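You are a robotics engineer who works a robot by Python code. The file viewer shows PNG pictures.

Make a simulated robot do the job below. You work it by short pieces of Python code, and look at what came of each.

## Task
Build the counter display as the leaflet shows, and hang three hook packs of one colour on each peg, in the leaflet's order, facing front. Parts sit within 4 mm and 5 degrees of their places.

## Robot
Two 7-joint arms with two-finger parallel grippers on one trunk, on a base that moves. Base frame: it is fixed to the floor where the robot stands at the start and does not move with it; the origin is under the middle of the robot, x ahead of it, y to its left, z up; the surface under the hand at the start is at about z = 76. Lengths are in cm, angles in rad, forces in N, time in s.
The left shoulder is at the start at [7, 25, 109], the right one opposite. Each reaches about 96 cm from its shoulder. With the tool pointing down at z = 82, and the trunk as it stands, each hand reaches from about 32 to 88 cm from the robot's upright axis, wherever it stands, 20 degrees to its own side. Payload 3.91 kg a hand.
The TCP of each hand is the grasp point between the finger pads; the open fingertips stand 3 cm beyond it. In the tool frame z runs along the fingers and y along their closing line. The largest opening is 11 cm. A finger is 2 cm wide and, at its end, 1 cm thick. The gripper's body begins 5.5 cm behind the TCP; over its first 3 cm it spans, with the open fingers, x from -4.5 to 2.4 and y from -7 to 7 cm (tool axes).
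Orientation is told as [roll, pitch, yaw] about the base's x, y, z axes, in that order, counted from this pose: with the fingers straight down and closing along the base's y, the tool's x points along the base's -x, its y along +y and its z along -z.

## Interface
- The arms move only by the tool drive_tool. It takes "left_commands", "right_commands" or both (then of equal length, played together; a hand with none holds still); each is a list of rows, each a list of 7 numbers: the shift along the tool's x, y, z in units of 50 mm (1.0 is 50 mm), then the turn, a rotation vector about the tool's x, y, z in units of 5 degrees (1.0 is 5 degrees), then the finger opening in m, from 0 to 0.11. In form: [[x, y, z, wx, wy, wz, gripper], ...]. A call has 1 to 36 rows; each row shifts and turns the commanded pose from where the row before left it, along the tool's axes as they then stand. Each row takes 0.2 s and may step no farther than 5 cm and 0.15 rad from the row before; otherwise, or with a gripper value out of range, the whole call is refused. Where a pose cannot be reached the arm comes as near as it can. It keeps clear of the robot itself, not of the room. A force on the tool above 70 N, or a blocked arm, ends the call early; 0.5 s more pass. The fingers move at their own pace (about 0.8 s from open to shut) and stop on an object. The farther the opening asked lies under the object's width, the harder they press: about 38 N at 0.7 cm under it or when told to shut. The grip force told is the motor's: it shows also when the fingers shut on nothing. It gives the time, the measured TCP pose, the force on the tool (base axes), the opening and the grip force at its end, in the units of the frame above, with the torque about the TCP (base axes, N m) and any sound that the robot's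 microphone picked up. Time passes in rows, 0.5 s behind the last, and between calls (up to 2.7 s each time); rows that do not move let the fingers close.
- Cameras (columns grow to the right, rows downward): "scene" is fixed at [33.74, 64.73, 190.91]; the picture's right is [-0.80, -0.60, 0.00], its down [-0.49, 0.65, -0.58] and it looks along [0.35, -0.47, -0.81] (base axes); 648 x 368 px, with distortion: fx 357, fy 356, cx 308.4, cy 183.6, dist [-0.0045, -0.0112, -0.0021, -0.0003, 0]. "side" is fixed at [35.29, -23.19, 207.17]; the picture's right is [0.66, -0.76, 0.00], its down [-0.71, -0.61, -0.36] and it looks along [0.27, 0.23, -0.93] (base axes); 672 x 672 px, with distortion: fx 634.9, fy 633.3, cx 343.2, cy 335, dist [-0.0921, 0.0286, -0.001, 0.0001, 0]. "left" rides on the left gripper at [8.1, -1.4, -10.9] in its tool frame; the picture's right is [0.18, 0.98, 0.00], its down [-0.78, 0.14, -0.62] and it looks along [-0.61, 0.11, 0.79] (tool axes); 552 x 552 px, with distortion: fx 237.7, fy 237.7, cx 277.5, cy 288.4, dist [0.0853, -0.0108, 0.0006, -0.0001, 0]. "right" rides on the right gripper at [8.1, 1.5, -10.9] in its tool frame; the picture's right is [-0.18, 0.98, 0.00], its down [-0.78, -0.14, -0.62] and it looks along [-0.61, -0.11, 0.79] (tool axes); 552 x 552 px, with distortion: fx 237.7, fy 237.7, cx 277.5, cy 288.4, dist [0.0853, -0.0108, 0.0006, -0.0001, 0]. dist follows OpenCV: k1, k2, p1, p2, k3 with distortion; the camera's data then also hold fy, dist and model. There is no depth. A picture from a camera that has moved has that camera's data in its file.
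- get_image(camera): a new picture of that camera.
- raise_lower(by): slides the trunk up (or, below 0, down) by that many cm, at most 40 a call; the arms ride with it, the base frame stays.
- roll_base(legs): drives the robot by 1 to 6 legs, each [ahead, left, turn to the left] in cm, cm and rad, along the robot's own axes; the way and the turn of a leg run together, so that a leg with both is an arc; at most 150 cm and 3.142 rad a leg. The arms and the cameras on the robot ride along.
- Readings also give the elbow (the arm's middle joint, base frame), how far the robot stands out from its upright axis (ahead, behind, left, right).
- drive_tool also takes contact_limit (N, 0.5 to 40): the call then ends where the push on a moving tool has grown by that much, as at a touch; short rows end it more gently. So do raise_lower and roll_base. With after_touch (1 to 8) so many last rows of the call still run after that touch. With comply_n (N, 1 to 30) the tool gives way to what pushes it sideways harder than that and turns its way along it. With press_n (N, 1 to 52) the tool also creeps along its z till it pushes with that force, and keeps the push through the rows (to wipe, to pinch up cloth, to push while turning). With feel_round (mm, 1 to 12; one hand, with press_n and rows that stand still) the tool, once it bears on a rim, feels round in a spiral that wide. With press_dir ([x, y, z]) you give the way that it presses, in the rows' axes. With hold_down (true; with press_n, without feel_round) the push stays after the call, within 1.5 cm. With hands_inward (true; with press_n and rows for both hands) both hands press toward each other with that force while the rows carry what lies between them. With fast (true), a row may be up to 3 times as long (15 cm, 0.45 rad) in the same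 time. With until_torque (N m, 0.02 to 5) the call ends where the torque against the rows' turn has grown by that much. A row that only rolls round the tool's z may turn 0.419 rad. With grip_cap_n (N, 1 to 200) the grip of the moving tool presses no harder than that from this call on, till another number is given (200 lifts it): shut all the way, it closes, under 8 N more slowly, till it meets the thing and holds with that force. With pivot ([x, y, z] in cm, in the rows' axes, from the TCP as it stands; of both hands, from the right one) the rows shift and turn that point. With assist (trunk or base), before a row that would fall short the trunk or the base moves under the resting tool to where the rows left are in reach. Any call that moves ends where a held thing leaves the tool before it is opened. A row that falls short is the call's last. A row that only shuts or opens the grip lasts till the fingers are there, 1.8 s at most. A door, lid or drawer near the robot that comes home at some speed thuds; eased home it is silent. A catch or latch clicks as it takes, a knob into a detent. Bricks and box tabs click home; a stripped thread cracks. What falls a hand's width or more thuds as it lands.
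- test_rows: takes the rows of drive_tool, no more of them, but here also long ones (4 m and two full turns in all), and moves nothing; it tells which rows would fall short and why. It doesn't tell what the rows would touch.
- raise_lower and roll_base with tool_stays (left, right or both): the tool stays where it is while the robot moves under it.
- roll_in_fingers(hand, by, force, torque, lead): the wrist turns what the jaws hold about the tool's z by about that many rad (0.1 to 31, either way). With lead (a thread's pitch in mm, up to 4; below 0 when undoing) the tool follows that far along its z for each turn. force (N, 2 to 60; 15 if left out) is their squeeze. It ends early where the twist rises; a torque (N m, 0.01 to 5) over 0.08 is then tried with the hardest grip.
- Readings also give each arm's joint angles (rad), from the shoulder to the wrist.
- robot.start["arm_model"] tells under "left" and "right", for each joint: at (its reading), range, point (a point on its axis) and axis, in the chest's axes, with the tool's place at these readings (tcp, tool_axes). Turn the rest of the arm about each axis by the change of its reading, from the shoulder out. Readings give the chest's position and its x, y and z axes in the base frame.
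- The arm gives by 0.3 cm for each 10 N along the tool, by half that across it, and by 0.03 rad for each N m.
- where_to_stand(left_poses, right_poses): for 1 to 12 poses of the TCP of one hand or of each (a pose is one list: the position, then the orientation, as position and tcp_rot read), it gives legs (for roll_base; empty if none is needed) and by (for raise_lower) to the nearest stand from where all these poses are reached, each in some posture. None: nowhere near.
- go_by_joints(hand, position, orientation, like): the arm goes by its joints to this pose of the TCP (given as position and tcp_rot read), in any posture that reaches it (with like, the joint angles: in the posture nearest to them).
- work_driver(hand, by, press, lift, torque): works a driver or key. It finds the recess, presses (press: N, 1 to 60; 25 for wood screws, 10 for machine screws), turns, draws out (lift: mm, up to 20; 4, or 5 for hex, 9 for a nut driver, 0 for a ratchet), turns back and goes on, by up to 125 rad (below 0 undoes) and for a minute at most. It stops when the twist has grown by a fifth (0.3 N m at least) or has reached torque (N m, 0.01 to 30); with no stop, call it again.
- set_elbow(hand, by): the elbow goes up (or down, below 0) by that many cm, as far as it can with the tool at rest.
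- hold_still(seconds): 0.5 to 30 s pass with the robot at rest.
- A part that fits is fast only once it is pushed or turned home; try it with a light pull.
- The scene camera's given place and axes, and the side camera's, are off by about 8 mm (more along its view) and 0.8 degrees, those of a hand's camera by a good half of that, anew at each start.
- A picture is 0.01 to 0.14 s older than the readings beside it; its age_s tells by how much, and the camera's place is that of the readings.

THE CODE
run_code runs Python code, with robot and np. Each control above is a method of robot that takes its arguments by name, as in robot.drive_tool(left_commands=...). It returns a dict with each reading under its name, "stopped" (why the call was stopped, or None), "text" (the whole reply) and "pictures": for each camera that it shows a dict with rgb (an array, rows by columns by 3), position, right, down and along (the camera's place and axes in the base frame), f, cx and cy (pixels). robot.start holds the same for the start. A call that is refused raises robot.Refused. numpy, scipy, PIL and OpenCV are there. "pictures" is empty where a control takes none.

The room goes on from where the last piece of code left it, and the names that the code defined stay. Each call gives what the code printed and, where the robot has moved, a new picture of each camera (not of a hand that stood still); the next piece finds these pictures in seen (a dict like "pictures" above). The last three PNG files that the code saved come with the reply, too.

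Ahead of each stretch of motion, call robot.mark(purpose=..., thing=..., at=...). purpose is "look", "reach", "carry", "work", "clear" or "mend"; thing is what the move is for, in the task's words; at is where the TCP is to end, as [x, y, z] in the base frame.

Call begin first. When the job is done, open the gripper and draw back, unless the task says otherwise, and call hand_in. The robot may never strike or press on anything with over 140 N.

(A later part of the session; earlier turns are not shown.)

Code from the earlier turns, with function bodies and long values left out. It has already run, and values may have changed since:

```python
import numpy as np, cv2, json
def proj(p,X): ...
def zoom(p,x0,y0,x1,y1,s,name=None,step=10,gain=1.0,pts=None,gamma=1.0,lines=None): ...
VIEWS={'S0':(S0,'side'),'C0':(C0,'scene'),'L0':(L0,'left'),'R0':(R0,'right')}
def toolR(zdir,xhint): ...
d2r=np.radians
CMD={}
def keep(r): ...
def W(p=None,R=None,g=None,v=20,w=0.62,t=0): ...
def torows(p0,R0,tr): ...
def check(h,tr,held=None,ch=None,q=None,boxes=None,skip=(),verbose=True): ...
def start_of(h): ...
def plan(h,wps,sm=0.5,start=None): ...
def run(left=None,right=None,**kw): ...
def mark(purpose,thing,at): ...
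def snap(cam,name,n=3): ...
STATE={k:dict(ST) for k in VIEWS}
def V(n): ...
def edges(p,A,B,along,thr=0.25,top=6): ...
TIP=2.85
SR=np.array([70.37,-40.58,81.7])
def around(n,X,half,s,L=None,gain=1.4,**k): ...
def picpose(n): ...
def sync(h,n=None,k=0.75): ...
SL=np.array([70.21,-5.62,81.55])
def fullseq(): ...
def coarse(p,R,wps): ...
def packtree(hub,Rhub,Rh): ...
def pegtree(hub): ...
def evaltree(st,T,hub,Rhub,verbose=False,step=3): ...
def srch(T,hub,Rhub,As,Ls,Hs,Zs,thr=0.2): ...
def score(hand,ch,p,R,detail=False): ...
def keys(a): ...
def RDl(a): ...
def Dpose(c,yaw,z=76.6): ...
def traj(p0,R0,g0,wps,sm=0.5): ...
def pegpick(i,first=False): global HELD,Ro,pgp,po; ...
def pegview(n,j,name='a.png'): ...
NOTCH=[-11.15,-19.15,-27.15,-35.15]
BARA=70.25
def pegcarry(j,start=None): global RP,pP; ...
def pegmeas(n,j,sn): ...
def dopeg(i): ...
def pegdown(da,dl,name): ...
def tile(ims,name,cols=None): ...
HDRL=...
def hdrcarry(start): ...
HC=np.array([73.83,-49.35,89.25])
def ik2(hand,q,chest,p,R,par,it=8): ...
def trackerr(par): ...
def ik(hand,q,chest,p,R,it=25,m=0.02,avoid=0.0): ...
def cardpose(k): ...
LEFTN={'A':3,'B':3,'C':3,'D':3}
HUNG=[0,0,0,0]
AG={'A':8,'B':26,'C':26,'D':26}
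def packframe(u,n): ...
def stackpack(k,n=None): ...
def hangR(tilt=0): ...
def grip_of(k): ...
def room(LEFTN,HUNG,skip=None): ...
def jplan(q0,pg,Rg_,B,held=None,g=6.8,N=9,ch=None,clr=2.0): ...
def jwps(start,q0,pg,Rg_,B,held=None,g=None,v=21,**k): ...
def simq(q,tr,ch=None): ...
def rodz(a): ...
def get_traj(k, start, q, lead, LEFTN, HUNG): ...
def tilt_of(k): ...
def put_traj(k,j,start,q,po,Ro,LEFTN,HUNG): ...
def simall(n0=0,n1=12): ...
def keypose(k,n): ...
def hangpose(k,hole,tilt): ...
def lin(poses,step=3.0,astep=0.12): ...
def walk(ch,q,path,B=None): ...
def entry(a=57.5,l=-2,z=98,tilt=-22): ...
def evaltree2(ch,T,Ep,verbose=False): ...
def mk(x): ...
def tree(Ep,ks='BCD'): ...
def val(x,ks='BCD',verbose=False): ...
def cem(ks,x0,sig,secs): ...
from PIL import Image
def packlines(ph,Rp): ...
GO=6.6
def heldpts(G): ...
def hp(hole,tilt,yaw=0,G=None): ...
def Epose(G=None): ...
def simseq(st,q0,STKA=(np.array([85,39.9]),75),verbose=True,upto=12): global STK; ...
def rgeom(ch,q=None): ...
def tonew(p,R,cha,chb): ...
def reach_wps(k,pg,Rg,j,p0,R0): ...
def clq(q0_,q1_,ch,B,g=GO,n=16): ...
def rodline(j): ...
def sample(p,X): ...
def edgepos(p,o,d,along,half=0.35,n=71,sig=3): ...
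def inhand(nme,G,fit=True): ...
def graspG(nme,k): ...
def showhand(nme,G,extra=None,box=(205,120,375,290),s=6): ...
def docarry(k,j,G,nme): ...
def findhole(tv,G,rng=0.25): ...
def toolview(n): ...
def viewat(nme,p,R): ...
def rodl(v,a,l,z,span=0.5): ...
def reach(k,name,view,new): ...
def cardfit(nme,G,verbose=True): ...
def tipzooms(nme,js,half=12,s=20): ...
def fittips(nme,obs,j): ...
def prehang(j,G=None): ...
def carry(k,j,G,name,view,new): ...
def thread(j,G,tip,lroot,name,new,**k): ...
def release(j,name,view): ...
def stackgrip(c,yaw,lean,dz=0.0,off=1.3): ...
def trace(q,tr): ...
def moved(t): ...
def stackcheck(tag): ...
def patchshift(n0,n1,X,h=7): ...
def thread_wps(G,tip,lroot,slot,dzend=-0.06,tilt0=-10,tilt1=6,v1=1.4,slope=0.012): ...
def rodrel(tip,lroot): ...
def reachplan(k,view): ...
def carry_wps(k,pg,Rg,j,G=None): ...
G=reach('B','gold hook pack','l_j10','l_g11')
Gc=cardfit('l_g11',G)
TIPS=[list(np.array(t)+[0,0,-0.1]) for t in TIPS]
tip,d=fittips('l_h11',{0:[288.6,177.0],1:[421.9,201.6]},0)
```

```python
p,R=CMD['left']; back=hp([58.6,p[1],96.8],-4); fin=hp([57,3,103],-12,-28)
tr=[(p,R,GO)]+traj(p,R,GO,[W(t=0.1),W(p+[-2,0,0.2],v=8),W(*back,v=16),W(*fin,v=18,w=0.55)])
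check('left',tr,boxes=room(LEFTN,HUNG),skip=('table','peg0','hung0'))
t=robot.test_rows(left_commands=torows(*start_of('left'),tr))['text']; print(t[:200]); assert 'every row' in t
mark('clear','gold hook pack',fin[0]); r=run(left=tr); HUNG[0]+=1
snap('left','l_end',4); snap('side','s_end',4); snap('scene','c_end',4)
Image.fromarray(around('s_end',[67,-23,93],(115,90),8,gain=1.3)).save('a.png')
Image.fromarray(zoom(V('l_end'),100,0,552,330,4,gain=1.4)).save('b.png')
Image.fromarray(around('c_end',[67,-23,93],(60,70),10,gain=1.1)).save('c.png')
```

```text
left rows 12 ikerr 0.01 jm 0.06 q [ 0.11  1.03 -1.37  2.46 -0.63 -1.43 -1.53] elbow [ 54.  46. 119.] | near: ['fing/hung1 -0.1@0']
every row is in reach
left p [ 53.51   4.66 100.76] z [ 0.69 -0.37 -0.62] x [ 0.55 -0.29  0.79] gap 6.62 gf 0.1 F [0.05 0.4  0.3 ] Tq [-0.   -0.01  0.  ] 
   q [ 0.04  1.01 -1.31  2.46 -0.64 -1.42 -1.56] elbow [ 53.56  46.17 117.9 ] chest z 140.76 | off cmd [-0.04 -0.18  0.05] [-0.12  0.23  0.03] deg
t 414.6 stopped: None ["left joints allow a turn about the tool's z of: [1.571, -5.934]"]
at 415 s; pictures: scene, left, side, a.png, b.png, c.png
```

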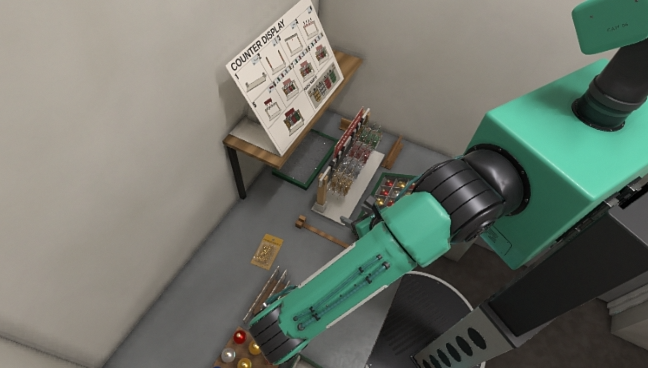

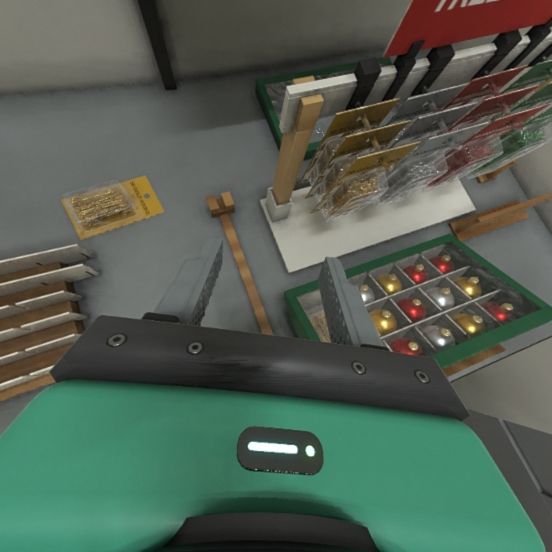

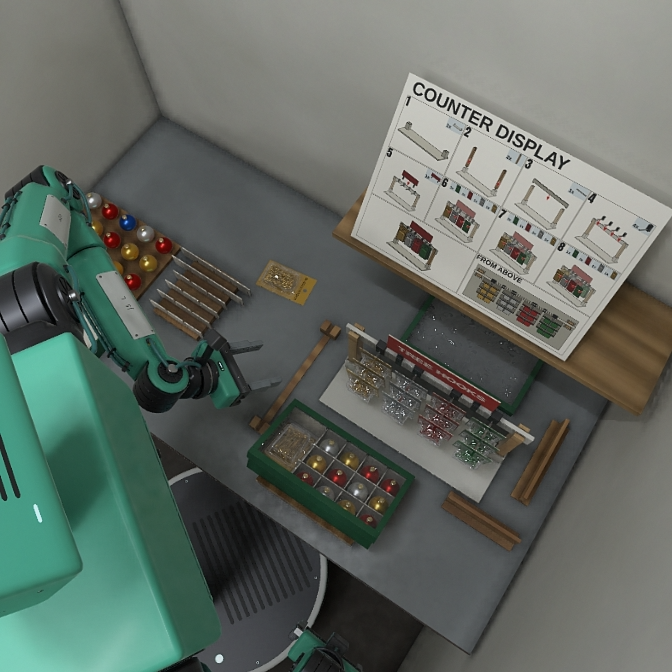

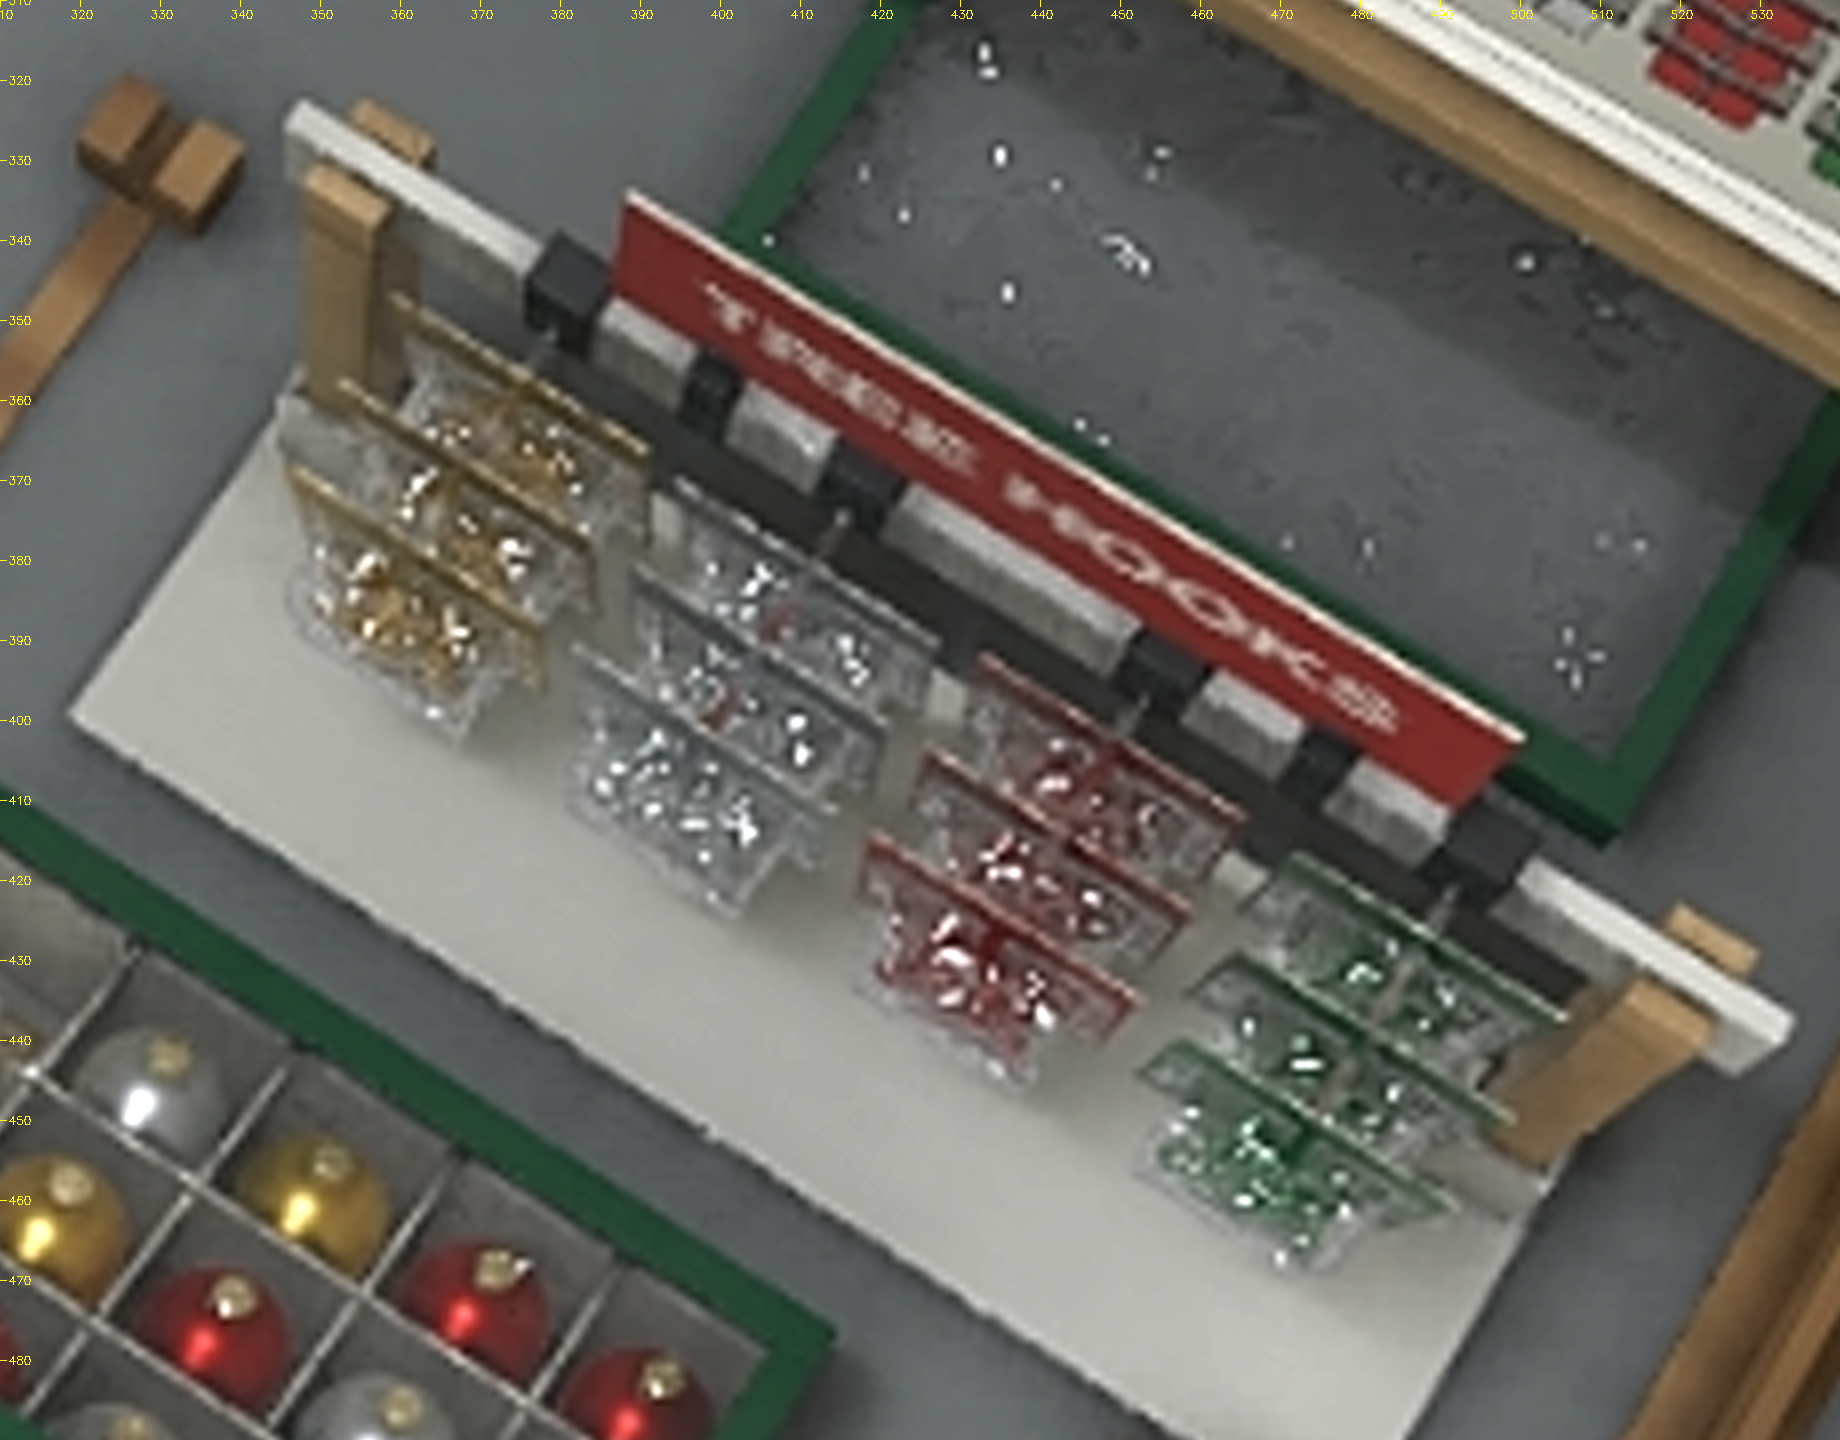

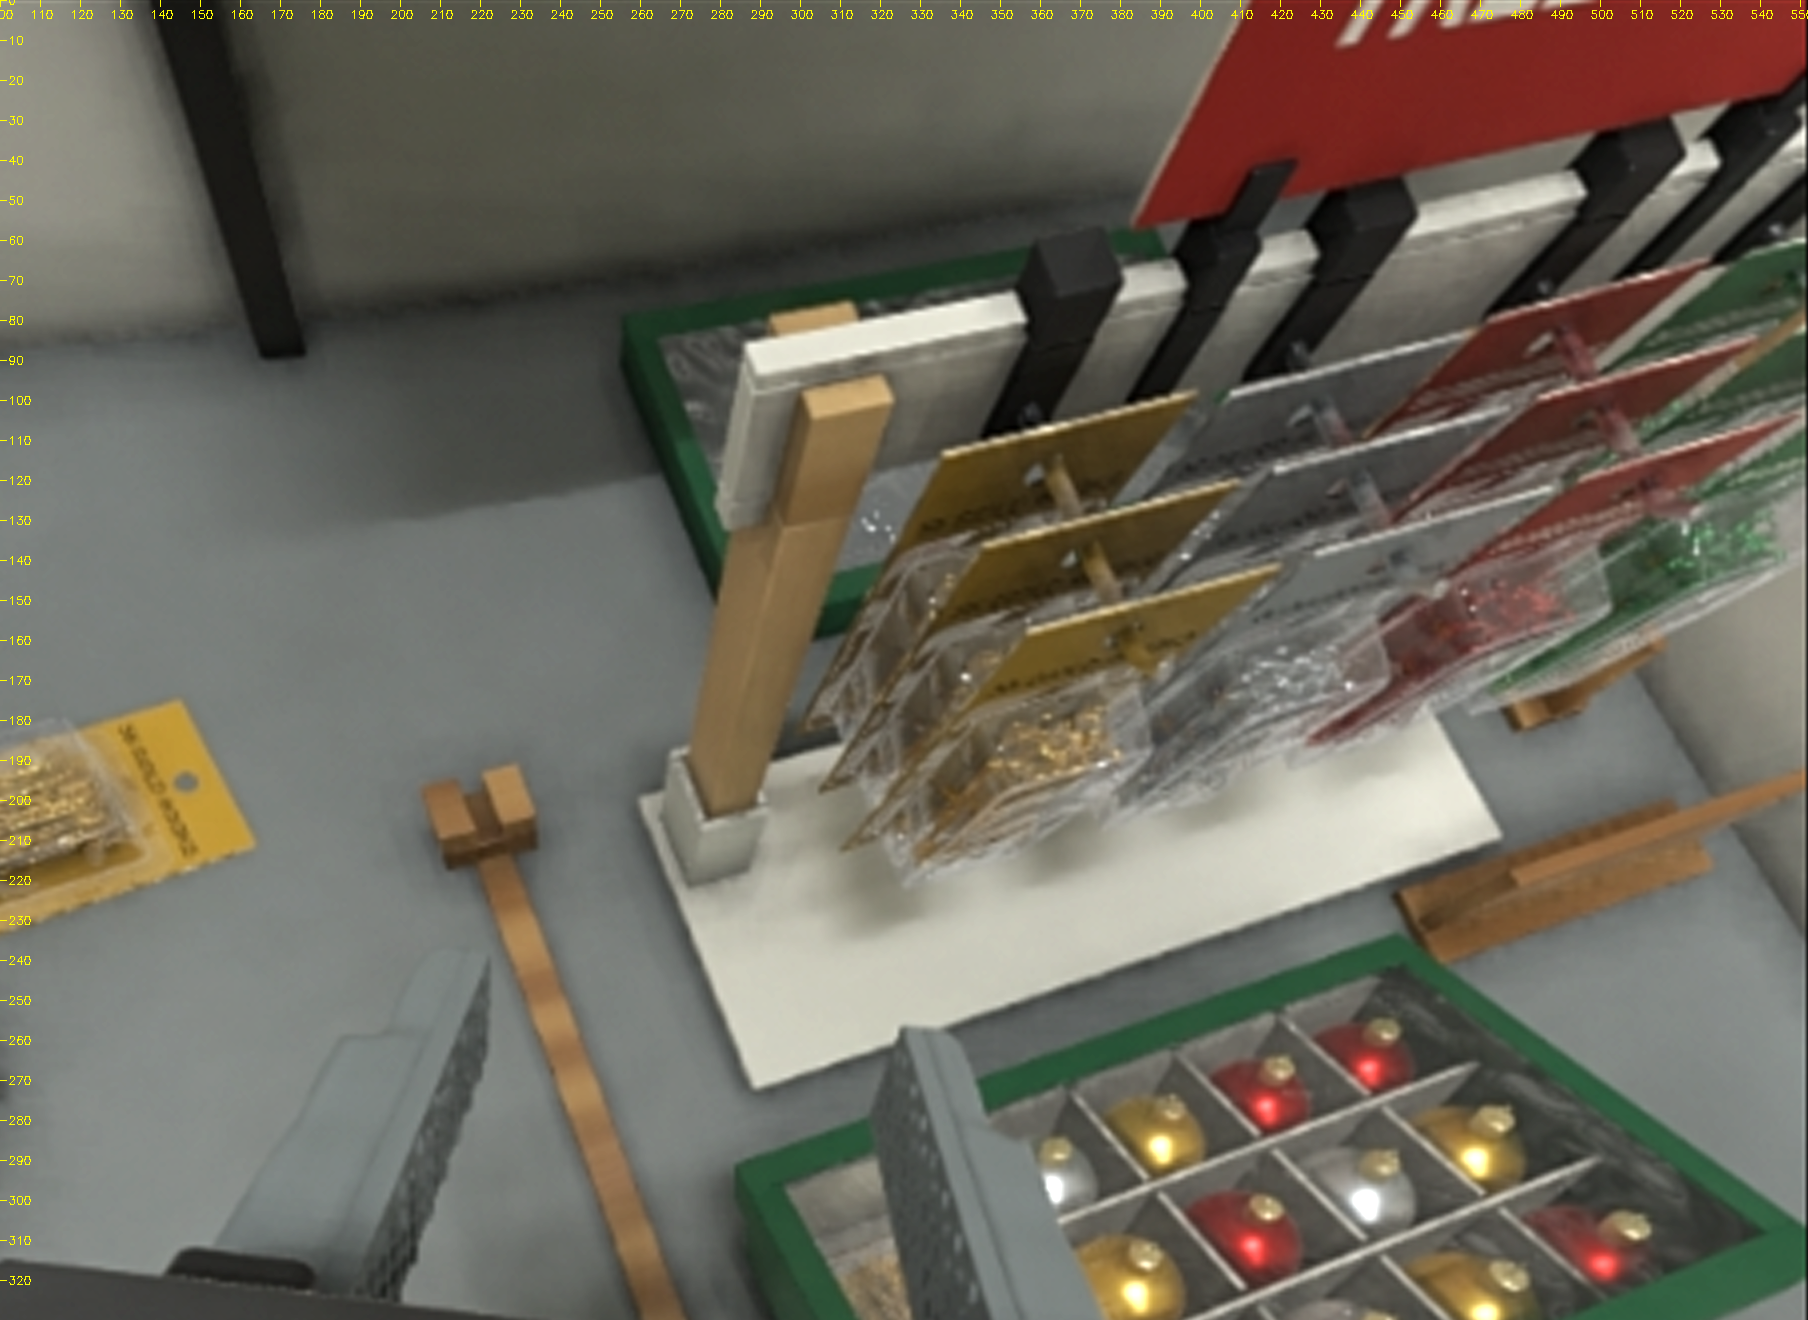

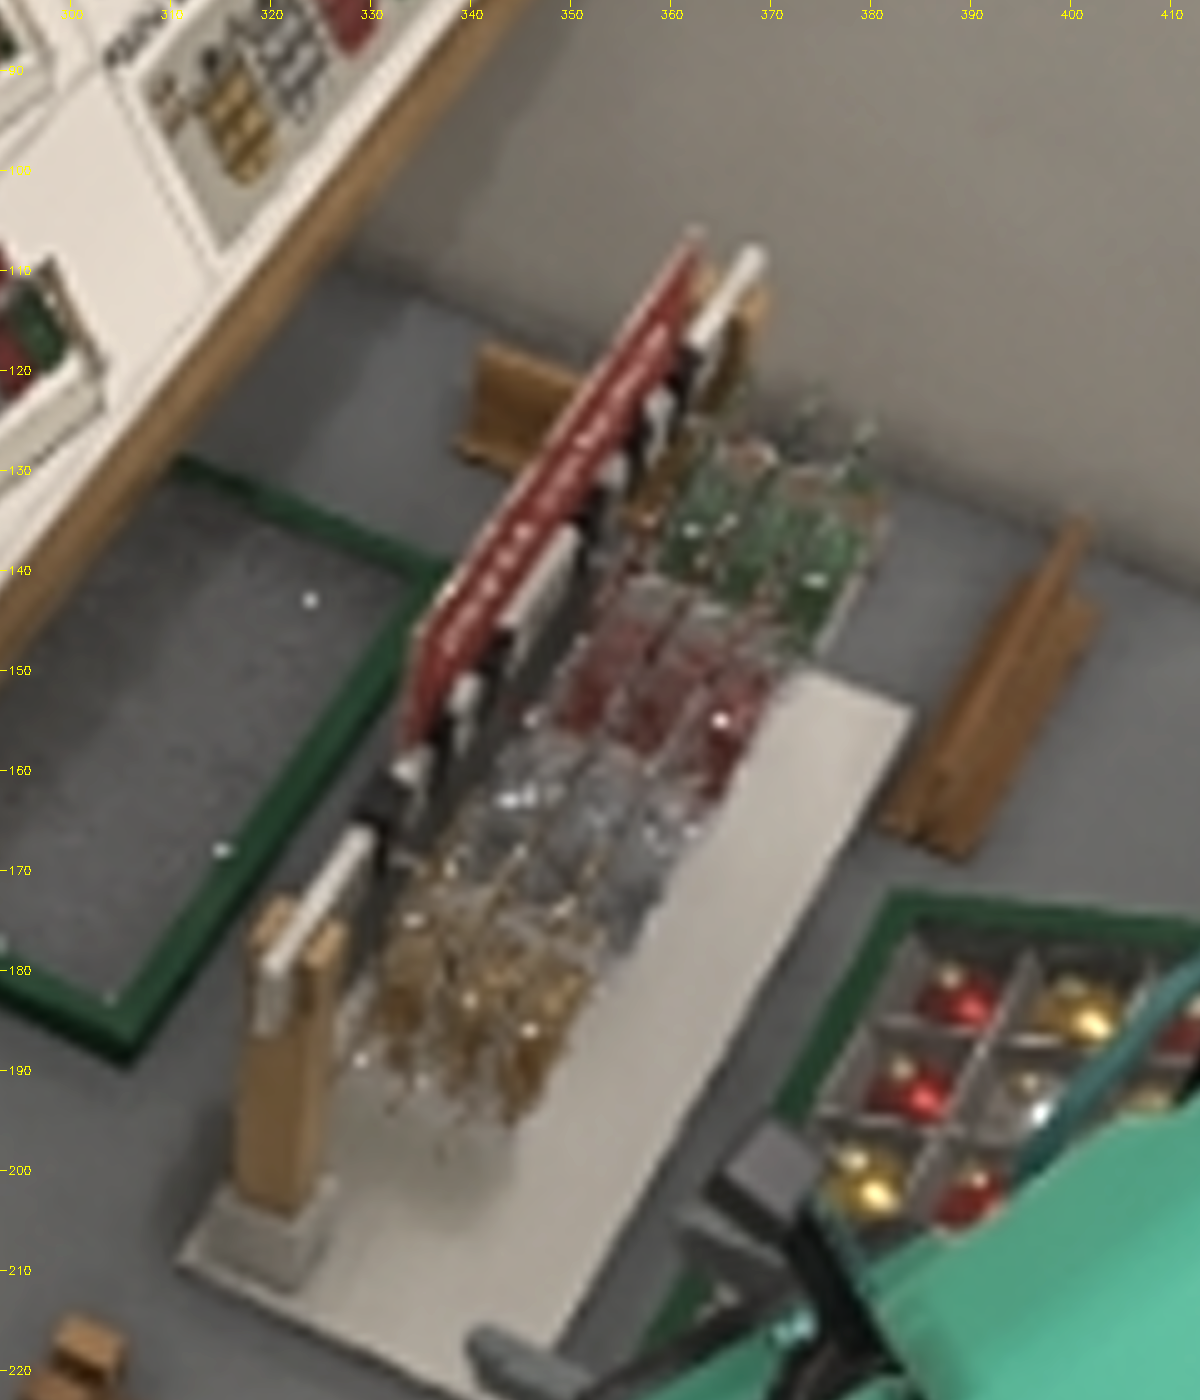

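```python
for nm,X,h in (('signL',[70.3,-12.2,105.3],5),('signR',[70.3,-34.1,105.3],5),('barR',[70.3,-42.8,97.3],5),('postR',[69.3,-40.6,97],5),('postL',[69.3,-5.6,97],4),('clip0',[70.3,-11.15,98],4),('clip3',[70.3,-35.15,98],4),('baseR',[58.9,-42.2,76.5],5),('baseL',[58.9,-4,76.5],5)):
    print(nm,patchshift('s_d0','s_end',X,h))
s=V('s_end'); c=V('c_end'); l=V('l_end')
for nme in ('s_d0','s_end'):
    v=V(nme)
    for lq in (-13.2,-23,-33):
        print(nme,lq,'top edge a at z=105.3:',edges(v,[69,lq,105.3],[71.5,lq,105.3],[0,0.6,0],top=3),' bottom edge at z=99.3:',edges(v,[69,lq,99.3],[71.3,lq,99.3],[0,0.6,0],top=2))
    for lq in (-8.3,-38.5): print(nme,'bar top',lq,edges(v,[69,lq,97.4],[71.5,lq,97.4],[0,0.6,0],top=3))
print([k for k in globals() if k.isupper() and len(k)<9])
```

```text
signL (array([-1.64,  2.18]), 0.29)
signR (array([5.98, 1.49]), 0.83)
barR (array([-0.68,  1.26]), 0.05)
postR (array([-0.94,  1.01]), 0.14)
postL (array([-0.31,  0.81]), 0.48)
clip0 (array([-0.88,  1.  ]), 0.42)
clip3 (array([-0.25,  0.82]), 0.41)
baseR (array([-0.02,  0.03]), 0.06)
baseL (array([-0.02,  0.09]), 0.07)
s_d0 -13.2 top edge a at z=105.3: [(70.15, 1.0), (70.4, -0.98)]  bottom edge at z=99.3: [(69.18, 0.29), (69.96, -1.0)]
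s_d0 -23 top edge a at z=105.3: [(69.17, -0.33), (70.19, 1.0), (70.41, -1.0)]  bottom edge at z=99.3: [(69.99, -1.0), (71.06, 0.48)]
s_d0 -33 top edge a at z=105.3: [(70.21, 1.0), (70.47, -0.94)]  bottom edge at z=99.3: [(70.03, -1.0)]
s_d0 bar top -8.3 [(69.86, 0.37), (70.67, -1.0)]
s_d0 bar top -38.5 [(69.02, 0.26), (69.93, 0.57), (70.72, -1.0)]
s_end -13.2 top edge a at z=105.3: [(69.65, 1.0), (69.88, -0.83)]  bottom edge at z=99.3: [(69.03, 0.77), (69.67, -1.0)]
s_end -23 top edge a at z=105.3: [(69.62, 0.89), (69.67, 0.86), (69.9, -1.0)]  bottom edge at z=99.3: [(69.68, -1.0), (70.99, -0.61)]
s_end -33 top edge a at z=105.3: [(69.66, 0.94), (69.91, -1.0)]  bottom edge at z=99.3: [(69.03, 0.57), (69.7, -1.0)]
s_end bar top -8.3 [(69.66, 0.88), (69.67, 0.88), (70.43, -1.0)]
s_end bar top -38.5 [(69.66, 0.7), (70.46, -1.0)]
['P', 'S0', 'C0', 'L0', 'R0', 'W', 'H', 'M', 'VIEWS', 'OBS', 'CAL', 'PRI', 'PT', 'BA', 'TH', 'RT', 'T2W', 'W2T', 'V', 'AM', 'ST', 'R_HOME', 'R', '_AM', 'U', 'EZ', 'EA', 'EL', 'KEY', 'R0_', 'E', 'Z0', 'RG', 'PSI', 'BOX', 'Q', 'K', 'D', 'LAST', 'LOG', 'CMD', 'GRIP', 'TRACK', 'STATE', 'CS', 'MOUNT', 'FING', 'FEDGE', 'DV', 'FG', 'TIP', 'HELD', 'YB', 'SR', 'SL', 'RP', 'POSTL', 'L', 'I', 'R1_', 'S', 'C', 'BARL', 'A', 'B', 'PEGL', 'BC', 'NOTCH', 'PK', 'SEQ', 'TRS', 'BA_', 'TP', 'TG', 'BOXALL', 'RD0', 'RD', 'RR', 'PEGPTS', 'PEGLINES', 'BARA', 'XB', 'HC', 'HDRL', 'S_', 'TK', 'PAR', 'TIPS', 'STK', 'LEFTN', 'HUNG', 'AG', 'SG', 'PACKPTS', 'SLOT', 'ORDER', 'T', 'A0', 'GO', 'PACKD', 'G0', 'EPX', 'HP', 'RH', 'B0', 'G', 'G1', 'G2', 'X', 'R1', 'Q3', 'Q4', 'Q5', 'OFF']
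at 415 s; pictures: none, as the robot has not moved
```

```python
print(list(VIEWS.keys()))
print(HC,BARA,SL,SR)
for l_ in HDRL: print(np.round(l_,2).tolist())
for n in VIEWS:
    if VIEWS[n][1]=='left' and n in STATE and 120<STATE[n].get('t',0)<166: print(n,STATE[n]['t'],picpose(n)[0].round(1),picpose(n)[1][:,2].round(2))
```

```text
[-0.69, 7.4, -7.86], [-0.69, 7.4, -7.58], [-0.69, 7.4, -7.29], [-0.69, 7.4, -7.0]]
[[-0.69, 7.4, -8.15], [-0.69, 7.7, -8.15], [-0.69, 8.0, -8.15], [-0.69, 8.3, -8.15], [-0.69, 8.6, -8.15]]
[[-0.69, 7.4, -8.15], [-0.34, 7.4, -8.15], [0.0, 7.4, -8.15], [0.34, 7.4, -8.15], [0.69, 7.4, -8.15]]
[[-0.69, 7.4, -7.0], [-0.69, 7.7, -7.0], [-0.69, 8.0, -7.0], [-0.69, 8.3, -7.0], [-0.69, 8.6, -7.0]]
[[-0.69, 7.4, -7.0], [-0.34, 7.4, -7.0], [0.0, 7.4, -7.0], [0.34, 7.4, -7.0], [0.69, 7.4, -7.0]]
[[-0.69, 8.6, -8.15], [-0.69, 8.6, -7.86], [-0.69, 8.6, -7.58], [-0.69, 8.6, -7.29], [-0.69, 8.6, -7.0]]
[[-0.69, 8.6, -8.15], [-0.34, 8.6, -8.15], [0.0, 8.6, -8.15], [0.34, 8.6, -8.15], [0.69, 8.6, -8.15]]
[[-0.69, 8.6, -7.0], [-0.34, 8.6, -7.0], [0.0, 8.6, -7.0], [0.34, 8.6, -7.0], [0.69, 8.6, -7.0]]
[[0.69, 7.4, -8.15], [0.69, 7.4, -7.86], [0.69, 7.4, -7.58], [0.69, 7.4, -7.29], [0.69, 7.4, -7.0]]
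[[0.69, 7.4, -8.15], [0.69, 7.7, -8.15], [0.69, 8.0, -8.15], [0.69, 8.3, -8.15], [0.69, 8.6, -8.15]]
[[0.69, 7.4, -7.0], [0.69, 7.7, -7.0], [0.69, 8.0, -7.0], [0.69, 8.3, -7.0], [0.69, 8.6, -7.0]]
[[0.69, 8.6, -8.15], [0.69, 8.6, -7.86], [0.69, 8.6, -7.58], [0.69, 8.6, -7.29], [0.69, 8.6, -7.0]]
[[-0.69, 7.4, -10.6], [-0.69, 7.4, -9.99], [-0.69, 7.4, -9.38], [-0.69, 7.4, -8.76], [-0.69, 7.4, -8.15]]
[[-0.69, 7.4, -10.6], [-0.69, 7.7, -10.6], [-0.69, 8.0, -10.6], [-0.69, 8.3, -10.6], [-0.69, 8.6, -10.6]]
[[-0.69, 7.4, -10.6], [-0.64, 7.4, -10.6], [-0.58, 7.4, -10.6], [-0.52, 7.4, -10.6], [-0.47, 7.4, -10.6]]
[[-0.69, 7.4, -8.15], [-0.69, 7.7, -8.15], [-0.69, 8.0, -8.15], [-0.69, 8.3, -8.15], [-0.69, 8.6, -8.15]]
[[-0.69, 7.4, -8.15], [-0.64, 7.4, -8.15], [-0.58, 7.4, -8.15], [-0.52, 7.4, -8.15], [-0.47, 7.4, -8.15]]
[[-0.69, 8.6, -10.6], [-0.69, 8.6, -9.99], [-0.69, 8.6, -9.38], [-0.69, 8.6, -8.76], [-0.69, 8.6, -8.15]]
[[-0.69, 8.6, -10.6], [-0.64, 8.6, -10.6], [-0.58, 8.6, -10.6], [-0.52, 8.6, -10.6], [-0.47, 8.6, -10.6]]
[[-0.69, 8.6, -8.15], [-0.64, 8.6, -8.15], [-0.58, 8.6, -8.15], [-0.52, 8.6, -8.15], [-0.47, 8.6, -8.15]]
[[-0.47, 7.4, -10.6], [-0.47, 7.4, -9.99], [-0.47, 7.4, -9.38], [-0.47, 7.4, -8.76], [-0.47, 7.4, -8.15]]
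[[-0.47, 7.4, -10.6], [-0.47, 7.7, -10.6], [-0.47, 8.0, -10.6], [-0.47, 8.3, -10.6], [-0.47, 8.6, -10.6]]
[[-0.47, 7.4, -8.15], [-0.47, 7.7, -8.15], [-0.47, 8.0, -8.15], [-0.47, 8.3, -8.15], [-0.47, 8.6, -8.15]]
[[-0.47, 8.6, -10.6], [-0.47, 8.6, -9.99], [-0.47, 8.6, -9.38], [-0.47, 8.6, -8.76], [-0.47, 8.6, -8.15]]
[[0.47, 7.4, -10.6], [0.47, 7.4, -9.99], [0.47, 7.4, -9.38], [0.47, 7.4, -8.76], [0.47, 7.4, -8.15]]
[[0.47, 7.4, -10.6], [0.47, 7.7, -10.6], [0.47, 8.0, -10.6], [0.47, 8.3, -10.6], [0.47, 8.6, -10.6]]
[[0.47, 7.4, -10.6], [0.52, 7.4, -10.6], [0.58, 7.4, -10.6], [0.64, 7.4, -10.6], [0.69, 7.4, -10.6]]
[[0.47, 7.4, -8.15], [0.47, 7.7, -8.15], [0.47, 8.0, -8.15], [0.47, 8.3, -8.15], [0.47, 8.6, -8.15]]
[[0.47, 7.4, -8.15], [0.52, 7.4, -8.15], [0.58, 7.4, -8.15], [0.64, 7.4, -8.15], [0.69, 7.4, -8.15]]
[[0.47, 8.6, -10.6], [0.47, 8.6, -9.99], [0.47, 8.6, -9.38], [0.47, 8.6, -8.76], [0.47, 8.6, -8.15]]
[[0.47, 8.6, -10.6], [0.52, 8.6, -10.6], [0.58, 8.6, -10.6], [0.64, 8.6, -10.6], [0.69, 8.6, -10.6]]
[[0.47, 8.6, -8.15], [0.52, 8.6, -8.15], [0.58, 8.6, -8.15], [0.64, 8.6, -8.15], [0.69, 8.6, -8.15]]
[[0.69, 7.4, -10.6], [0.69, 7.4, -9.99], [0.69, 7.4, -9.38], [0.69, 7.4, -8.76], [0.69, 7.4, -8.15]]
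[[0.69, 7.4, -10.6], [0.69, 7.7, -10.6], [0.69, 8.0, -10.6], [0.69, 8.3, -10.6], [0.69, 8.6, -10.6]]
[[0.69, 7.4, -8.15], [0.69, 7.7, -8.15], [0.69, 8.0, -8.15], [0.69, 8.3, -8.15], [0.69, 8.6, -8.15]]
[[0.69, 8.6, -10.6], [0.69, 8.6, -9.99], [0.69, 8.6, -9.38], [0.69, 8.6, -8.76], [0.69, 8.6, -8.15]]
[[-0.69, -8.6, -8.15], [-0.69, -8.6, -7.86], [-0.69, -8.6, -7.58], [-0.69, -8.6, -7.29], [-0.69, -8.6, -7.0]]
[[-0.69, -8.6, -8.15], [-0.69, -8.3, -8.15], [-0.69, -8.0, -8.15], [-0.69, -7.7, -8.15], [-0.69, -7.4, -8.15]]
[[-0.69, -8.6, -8.15], [-0.34, -8.6, -8.15], [0.0, -8.6, -8.15], [0.34, -8.6, -8.15], [0.69, -8.6, -8.15]]
[[-0.69, -8.6, -7.0], [-0.69, -8.3, -7.0], [-0.69, -8.0, -7.0], [-0.69, -7.7, -7.0], [-0.69, -7.4, -7.0]]
[[-0.69, -8.6, -7.0], [-0.34, -8.6, -7.0], [0.0, -8.6, -7.0], [0.34, -8.6, -7.0], [0.69, -8.6, -7.0]]
[[-0.69, -7.4, -8.15], [-0.69, -7.4, -7.86], [-0.69, -7.4, -7.58], [-0.69, -7.4, -7.29], [-0.69, -7.4, -7.0]]
[[-0.69, -7.4, -8.15], [-0.34, -7.4, -8.15], [0.0, -7.4, -8.15], [0.34, -7.4, -8.15], [0.69, -7.4, -8.15]]
[[-0.69, -7.4, -7.0], [-0.34, -7.4, -7.0], [0.0, -7.4, -7.0], [0.34, -7.4, -7.0], [0.69, -7.4, -7.0]]
[[0.69, -8.6, -8.15], [0.69, -8.6, -7.86], [0.69, -8.6, -7.58], [0.69, -8.6, -7.29], [0.69, -8.6, -7.0]]
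[[0.69, -8.6, -8.15], [0.69, -8.3, -8.15], [0.69, -8.0, -8.15], [0.69, -7.7, -8.15], [0.69, -7.4, -8.15]]
[[0.69, -8.6, -7.0], [0.69, -8.3, -7.0], [0.69, -8.0, -7.0], [0.69, -7.7, -7.0], [0.69, -7.4, -7.0]]
[[0.69, -7.4, -8.15], [0.69, -7.4, -7.86], [0.69, -7.4, -7.58], [0.69, -7.4, -7.29], [0.69, -7.4, -7.0]]
[[-0.69, -8.6, -10.6], [-0.69, -8.6, -9.99], [-0.69, -8.6, -9.38], [-0.69, -8.6, -8.76], [-0.69, -8.6, -8.15]]
[[-0.69, -8.6, -10.6], [-0.69, -8.3, -10.6], [-0.69, -8.0, -10.6], [-0.69, -7.7, -10.6], [-0.69, -7.4, -10.6]]
[[-0.69, -8.6, -10.6], [-0.64, -8.6, -10.6], [-0.58, -8.6, -10.6], [-0.52, -8.6, -10.6], [-0.47, -8.6, -10.6]]
[[-0.69, -8.6, -8.15], [-0.69, -8.3, -8.15], [-0.69, -8.0, -8.15], [-0.69, -7.7, -8.15], [-0.69, -7.4, -8.15]]
[[-0.69, -8.6, -8.15], [-0.64, -8.6, -8.15], [-0.58, -8.6, -8.15], [-0.52, -8.6, -8.15], [-0.47, -8.6, -8.15]]
[[-0.69, -7.4, -10.6], [-0.69, -7.4, -9.99], [-0.69, -7.4, -9.38], [-0.69, -7.4, -8.76], [-0.69, -7.4, -8.15]]
[[-0.69, -7.4, -10.6], [-0.64, -7.4, -10.6], [-0.58, -7.4, -10.6], [-0.52, -7.4, -10.6], [-0.47, -7.4, -10.6]]
[[-0.69, -7.4, -8.15], [-0.64, -7.4, -8.15], [-0.58, -7.4, -8.15], [-0.52, -7.4, -8.15], [-0.47, -7.4, -8.15]]
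[[-0.47, -8.6, -10.6], [-0.47, -8.6, -9.99], [-0.47, -8.6, -9.38], [-0.47, -8.6, -8.76], [-0.47, -8.6, -8.15]]
[[-0.47, -8.6, -10.6], [-0.47, -8.3, -10.6], [-0.47, -8.0, -10.6], [-0.47, -7.7, -10.6], [-0.47, -7.4, -10.6]]
[[-0.47, -8.6, -8.15], [-0.47, -8.3, -8.15], [-0.47, -8.0, -8.15], [-0.47, -7.7, -8.15], [-0.47, -7.4, -8.15]]
[[-0.47, -7.4, -10.6], [-0.47, -7.4, -9.99], [-0.47, -7.4, -9.38], [-0.47, -7.4, -8.76], [-0.47, -7.4, -8.15]]
[[0.47, -8.6, -10.6], [0.47, -8.6, -9.99], [0.47, -8.6, -9.38], [0.47, -8.6, -8.76], [0.47, -8.6, -8.15]]
[[0.47, -8.6, -10.6], [0.47, -8.3, -10.6], [0.47, -8.0, -10.6], [0.47, -7.7, -10.6], [0.47, -7.4, -10.6]]
[[0.47, -8.6, -10.6], [0.52, -8.6, -10.6], [0.58, -8.6, -10.6], [0.64, -8.6, -10.6], [0.69, -8.6, -10.6]]
[[0.47, -8.6, -8.15], [0.47, -8.3, -8.15], [0.47, -8.0, -8.15], [0.47, -7.7, -8.15], [0.47, -7.4, -8.15]]
[[0.47, -8.6, -8.15], [0.52, -8.6, -8.15], [0.58, -8.6, -8.15], [0.64, -8.6, -8.15], [0.69, -8.6, -8.15]]
[[0.47, -7.4, -10.6], [0.47, -7.4, -9.99], [0.47, -7.4, -9.38], [0.47, -7.4, -8.76], [0.47, -7.4, -8.15]]
[[0.47, -7.4, -10.6], [0.52, -7.4, -10.6], [0.58, -7.4, -10.6], [0.64, -7.4, -10.6], [0.69, -7.4, -10.6]]
[[0.47, -7.4, -8.15], [0.52, -7.4, -8.15], [0.58, -7.4, -8.15], [0.64, -7.4, -8.15], [0.69, -7.4, -8.15]]
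[[0.69, -8.6, -10.6], [0.69, -8.6, -9.99], [0.69, -8.6, -9.38], [0.69, -8.6, -8.76], [0.69, -8.6, -8.15]]
[[0.69, -8.6, -10.6], [0.69, -8.3, -10.6], [0.69, -8.0, -10.6], [0.69, -7.7, -10.6], [0.69, -7.4, -10.6]]
[[0.69, -8.6, -8.15], [0.69, -8.3, -8.15], [0.69, -8.0, -8.15], [0.69, -7.7, -8.15], [0.69, -7.4, -8.15]]
[[0.69, -7.4, -10.6], [0.69, -7.4, -9.99], [0.69, -7.4, -9.38], [0.69, -7.4, -8.76], [0.69, -7.4, -8.15]]
Lx 145.0 [ 70.4 -34.5  99.3] [-0.   -0.34 -0.94]
Lp2 129.7 [ 70.4 -26.4 102.4] [ 0.   -0.34 -0.94]
Lp3 142.2 [ 70.2 -34.3 102.5] [ 0.   -0.34 -0.94]
L23 151.5 [ 72.2 -49.4  92.5] [ 0.42  0.01 -0.91]
L24 153.6 [ 72.9 -49.3  89.2] [ 0.43  0.   -0.9 ]
L25 159.6 [ 70.2 -24.  108.5] [-0.    0.42 -0.91]
L26 162.1 [ 70.4 -23.8 105.5] [ 0.    0.43 -0.9 ]
L27 163.8 [ 70.2 -24.  105.4] [ 0.    0.42 -0.91]
l_c0 163.8 [ 70.2 -24.  105.4] [ 0.    0.42 -0.91]
at 415 s; pictures: none, as the robot has not moved
```

```python
print(HC,BARA,SL,SR)
P_=np.vstack(HDRL[:12]); print(P_.min(0),P_.max(0))
l=V('l_end'); s=V('s_end'); c=V('c_end')
# base plate corners and socket as a check on the hand picture's pose
ims=[zoom(l,255,170,305,230,12,gain=1.4),zoom(l,270,70,330,140,10,gain=1.4),zoom(l,370,0,430,70,10,gain=1.4)]
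ims+=[zoom(s,338,315,398,375,10,gain=1.3),zoom(c,305,135,345,215,8,gain=1.1),zoom(s,485,390,545,470,8,gain=1.3)]
tile(ims,'a.png',3)
```

```text
[ 73.83 -49.35  89.25] 70.25 [70.21 -5.62 81.55] [ 70.37 -40.58  81.7 ]
[ -0.15 -11.    -6.55] [ 0.15 11.    0.  ]
at 415 s; pictures: a.png
```

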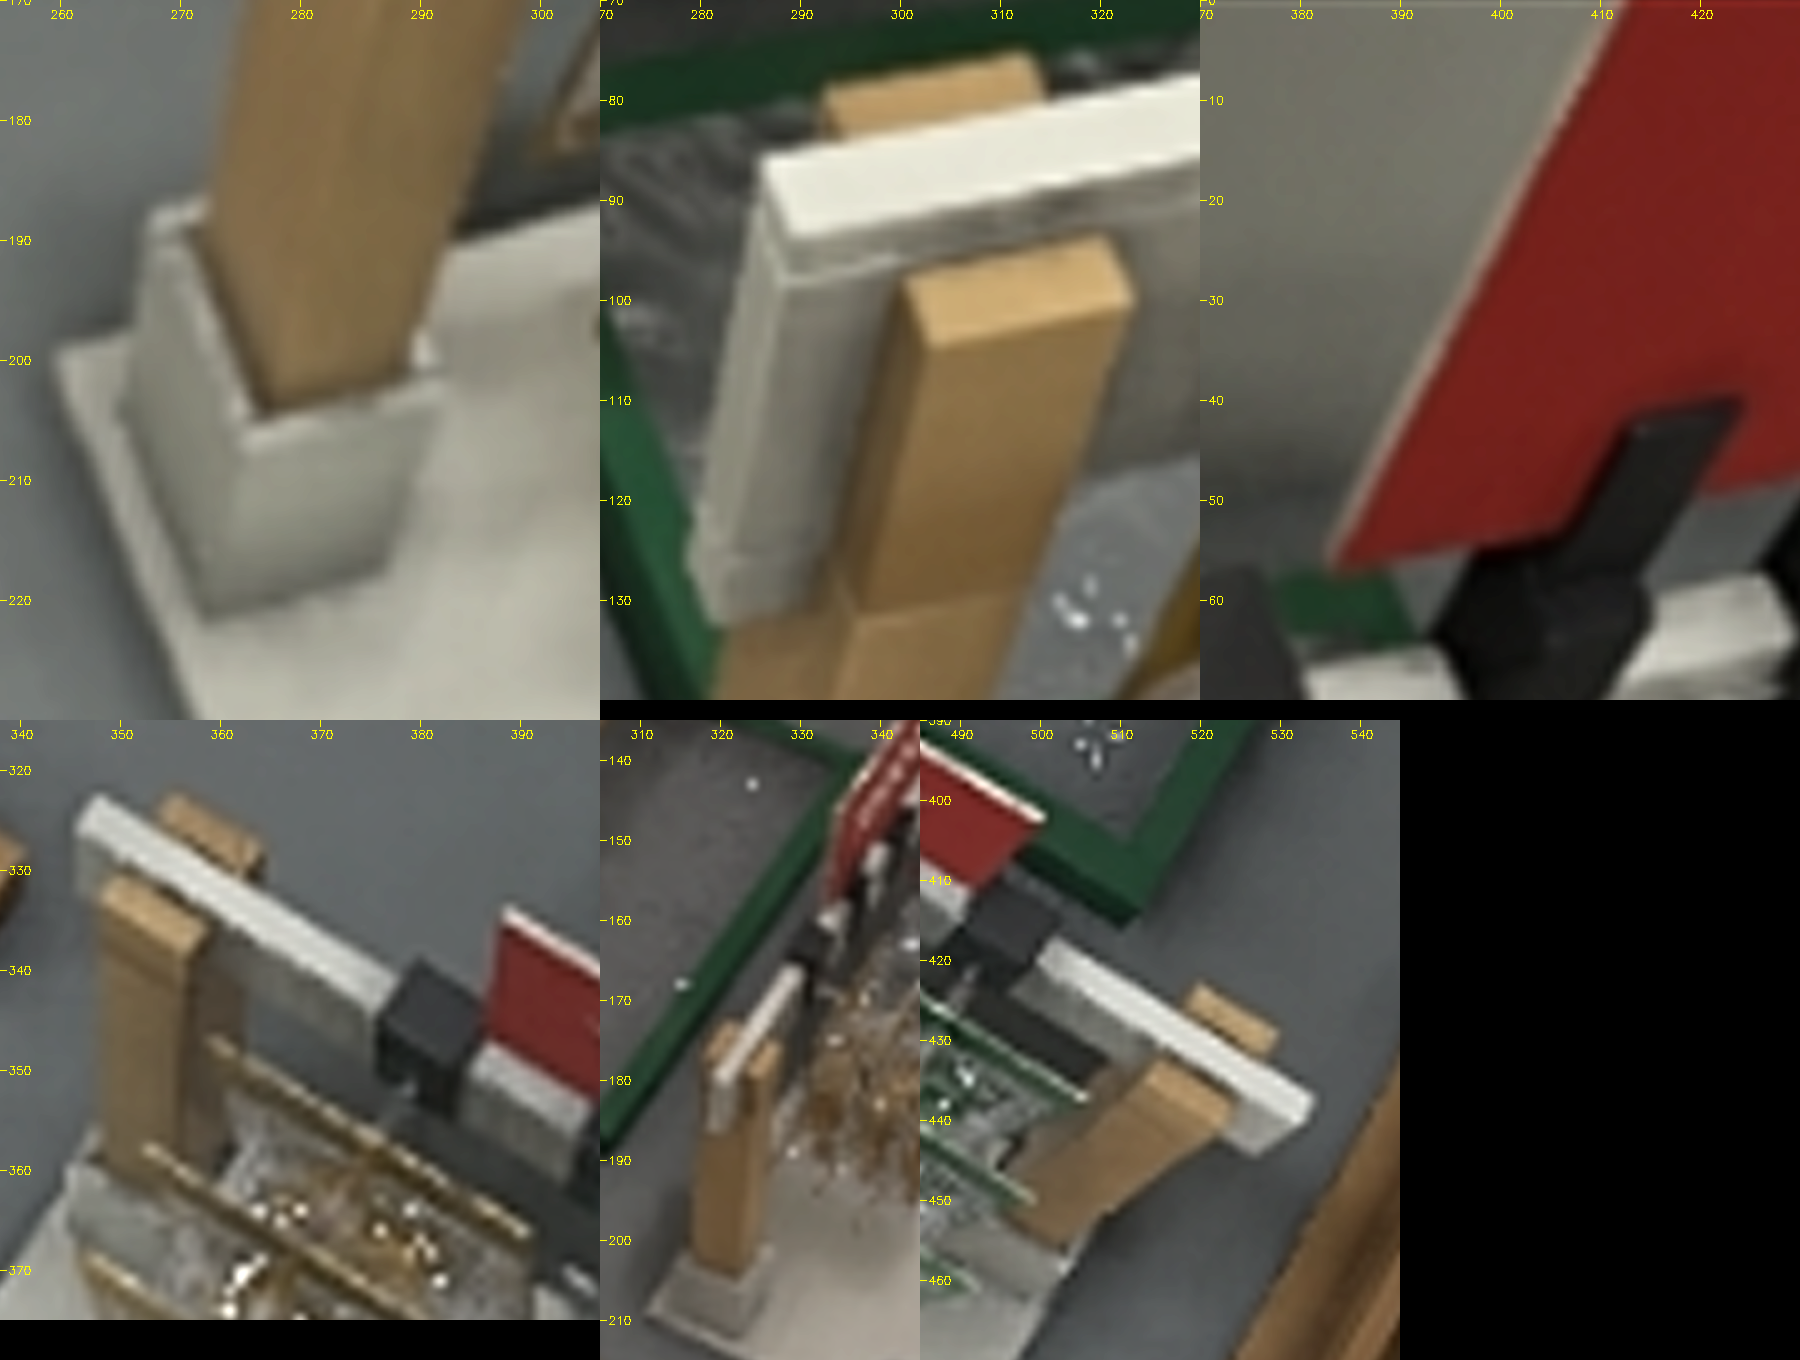

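```python
r=keep(robot.hold_still(seconds=5)); print(r['t'])
snap('side','s_end2',6); snap('left','l_end2',4)
for nm,X,h in (('signL',[69.8,-12.2,105.3],5),('signR',[69.8,-34.1,105.3],5),('barR',[70.05,-42.8,97.3],5),('barL',[70.05,-3.4,97.3],5),('pack3',[63,-38.5,96.5],5)):
    print(nm,patchshift('s_end','s_end2',X,h))
for nm,X,h in (('signBL',[69.9,-12.15,98.75],7),('barL',[70.05,-3.4,97.3],7),('sock',[68.6,-4.4,81.5],7),('pack',[63,-7.7,96.4],7)):
    print('hand',nm,patchshift('l_end','l_end2',X,h))
```

```text
419.6
signL (array([0.01, 0.  ]), 0.02)
signR (array([-0., -0.]), 0.01)
barR (array([-0., -0.]), 0.01)
barL (array([-0.,  0.]), 0.01)
pack3 (array([-0.,  0.]), 0.02)
hand signBL (array([-0.81,  0.3 ]), 0.16)
hand barL (array([-0.66,  0.25]), 0.05)
hand sock (array([-0.5 ,  0.14]), 0.13)
hand pack (array([-0.17,  0.04]), 0.2)
at 420 s; pictures: scene, side
```

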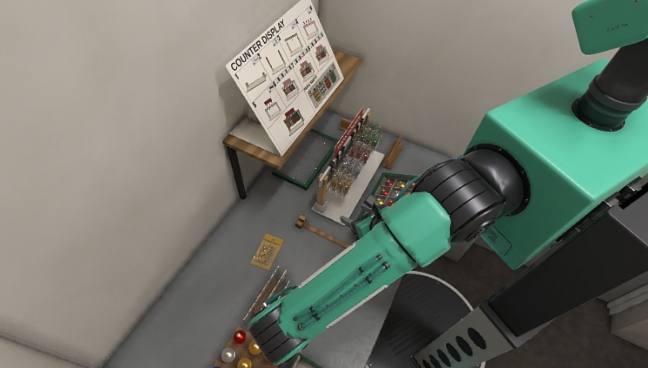

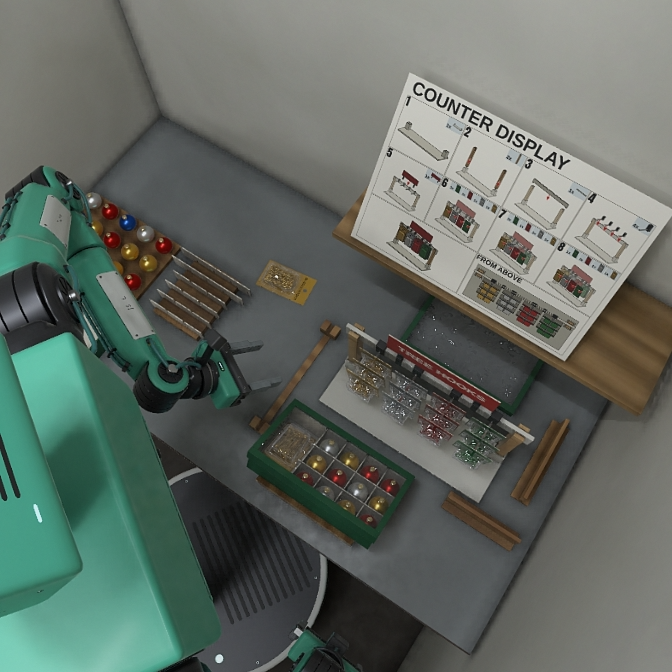

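```python
sync('left','l_end2',0.5)
Rp=toolR([np.cos(d2r(32)),0,-np.sin(d2r(32))],[0,0,1])
def poke(a,z=99.9,l=-23.15): return np.array([a,l,z])-Rp@np.array([1,0,TIP]),Rp
tr=plan('left',[W(poke(61,101.5,-15)[0],Rp,g=0,v=20),W(*poke(67,100.1),v=14),W(*poke(69.2),v=5)])
B=room(LEFTN,HUNG); B['clips']=([69.2,-36,95],[71,-26.3,98.1]); B['clips2']=([69.2,-20,95],[71,-10,98.1])
check('left',[(a,b,6.6 if i<4 else 0) for i,(a,b,c) in enumerate(tr)],boxes=B)
t=robot.test_rows(left_commands=torows(*start_of('left'),tr))['text']; print(t[:200]); assert 'every row' in t
mark('reach','header sign',tr[-1][0]); r=run(left=tr)
snap('left','l_n0'); snap('side','s_n0',4); sync('left','l_n0',0.6)
v=viewat('l_n0',*CMD['left']); pc,Rc_=CMD['left']; print('corner',pc+Rc_@[1,0,TIP])
Ls=[np.linspace([69.87,-34.15,98.75],[69.87,-12.15,98.75],30),np.linspace([69.66,-42,97.4],[69.66,-4,97.4],40)]
Image.fromarray(zoom(v,60,120,520,360,4,gain=1.4,lines=[proj(v,x) for x in Ls])).save('a.png')
```

```text
left rows 14 ikerr 0.02 jm 0.06 q [ 0.38  0.12 -0.99  1.7  -0.63 -1.7  -1.76] elbow [ 50.  13. 104.] | near: ['fing/sign 0.7@13', 'fing/hung1 1.3@13', 'fing/hung2 1.3@13', 'fing/xbar 1.7@13', 'fing/clips2 2.3@13', 'fing/clips 2.3@13', 'fing/peg1 2.5@8']
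every row is in reach
left p [ 66.19 -23.25 100.58] z [ 0.85  0.   -0.53] x [0.53 0.   0.85] gap 1.84 gf 0.0 F [ 0.27 -0.24  0.2 ] Tq [-0.01  0.    0.03] 
   q [ 0.29  0.06 -0.88  1.71 -0.74 -1.63 -1.85] elbow [ 45.93  12.93 102.88] chest z 140.72 | off cmd [-0.06 -0.1   0.02] [0.03 0.25 0.09] deg
t 422.9 stopped: None ["left joints allow a turn about the tool's z of: [2.618, -1.396]"]
corner [ 69.15 -23.24  99.87]
at 423 s; pictures: scene, left, side, a.png
```

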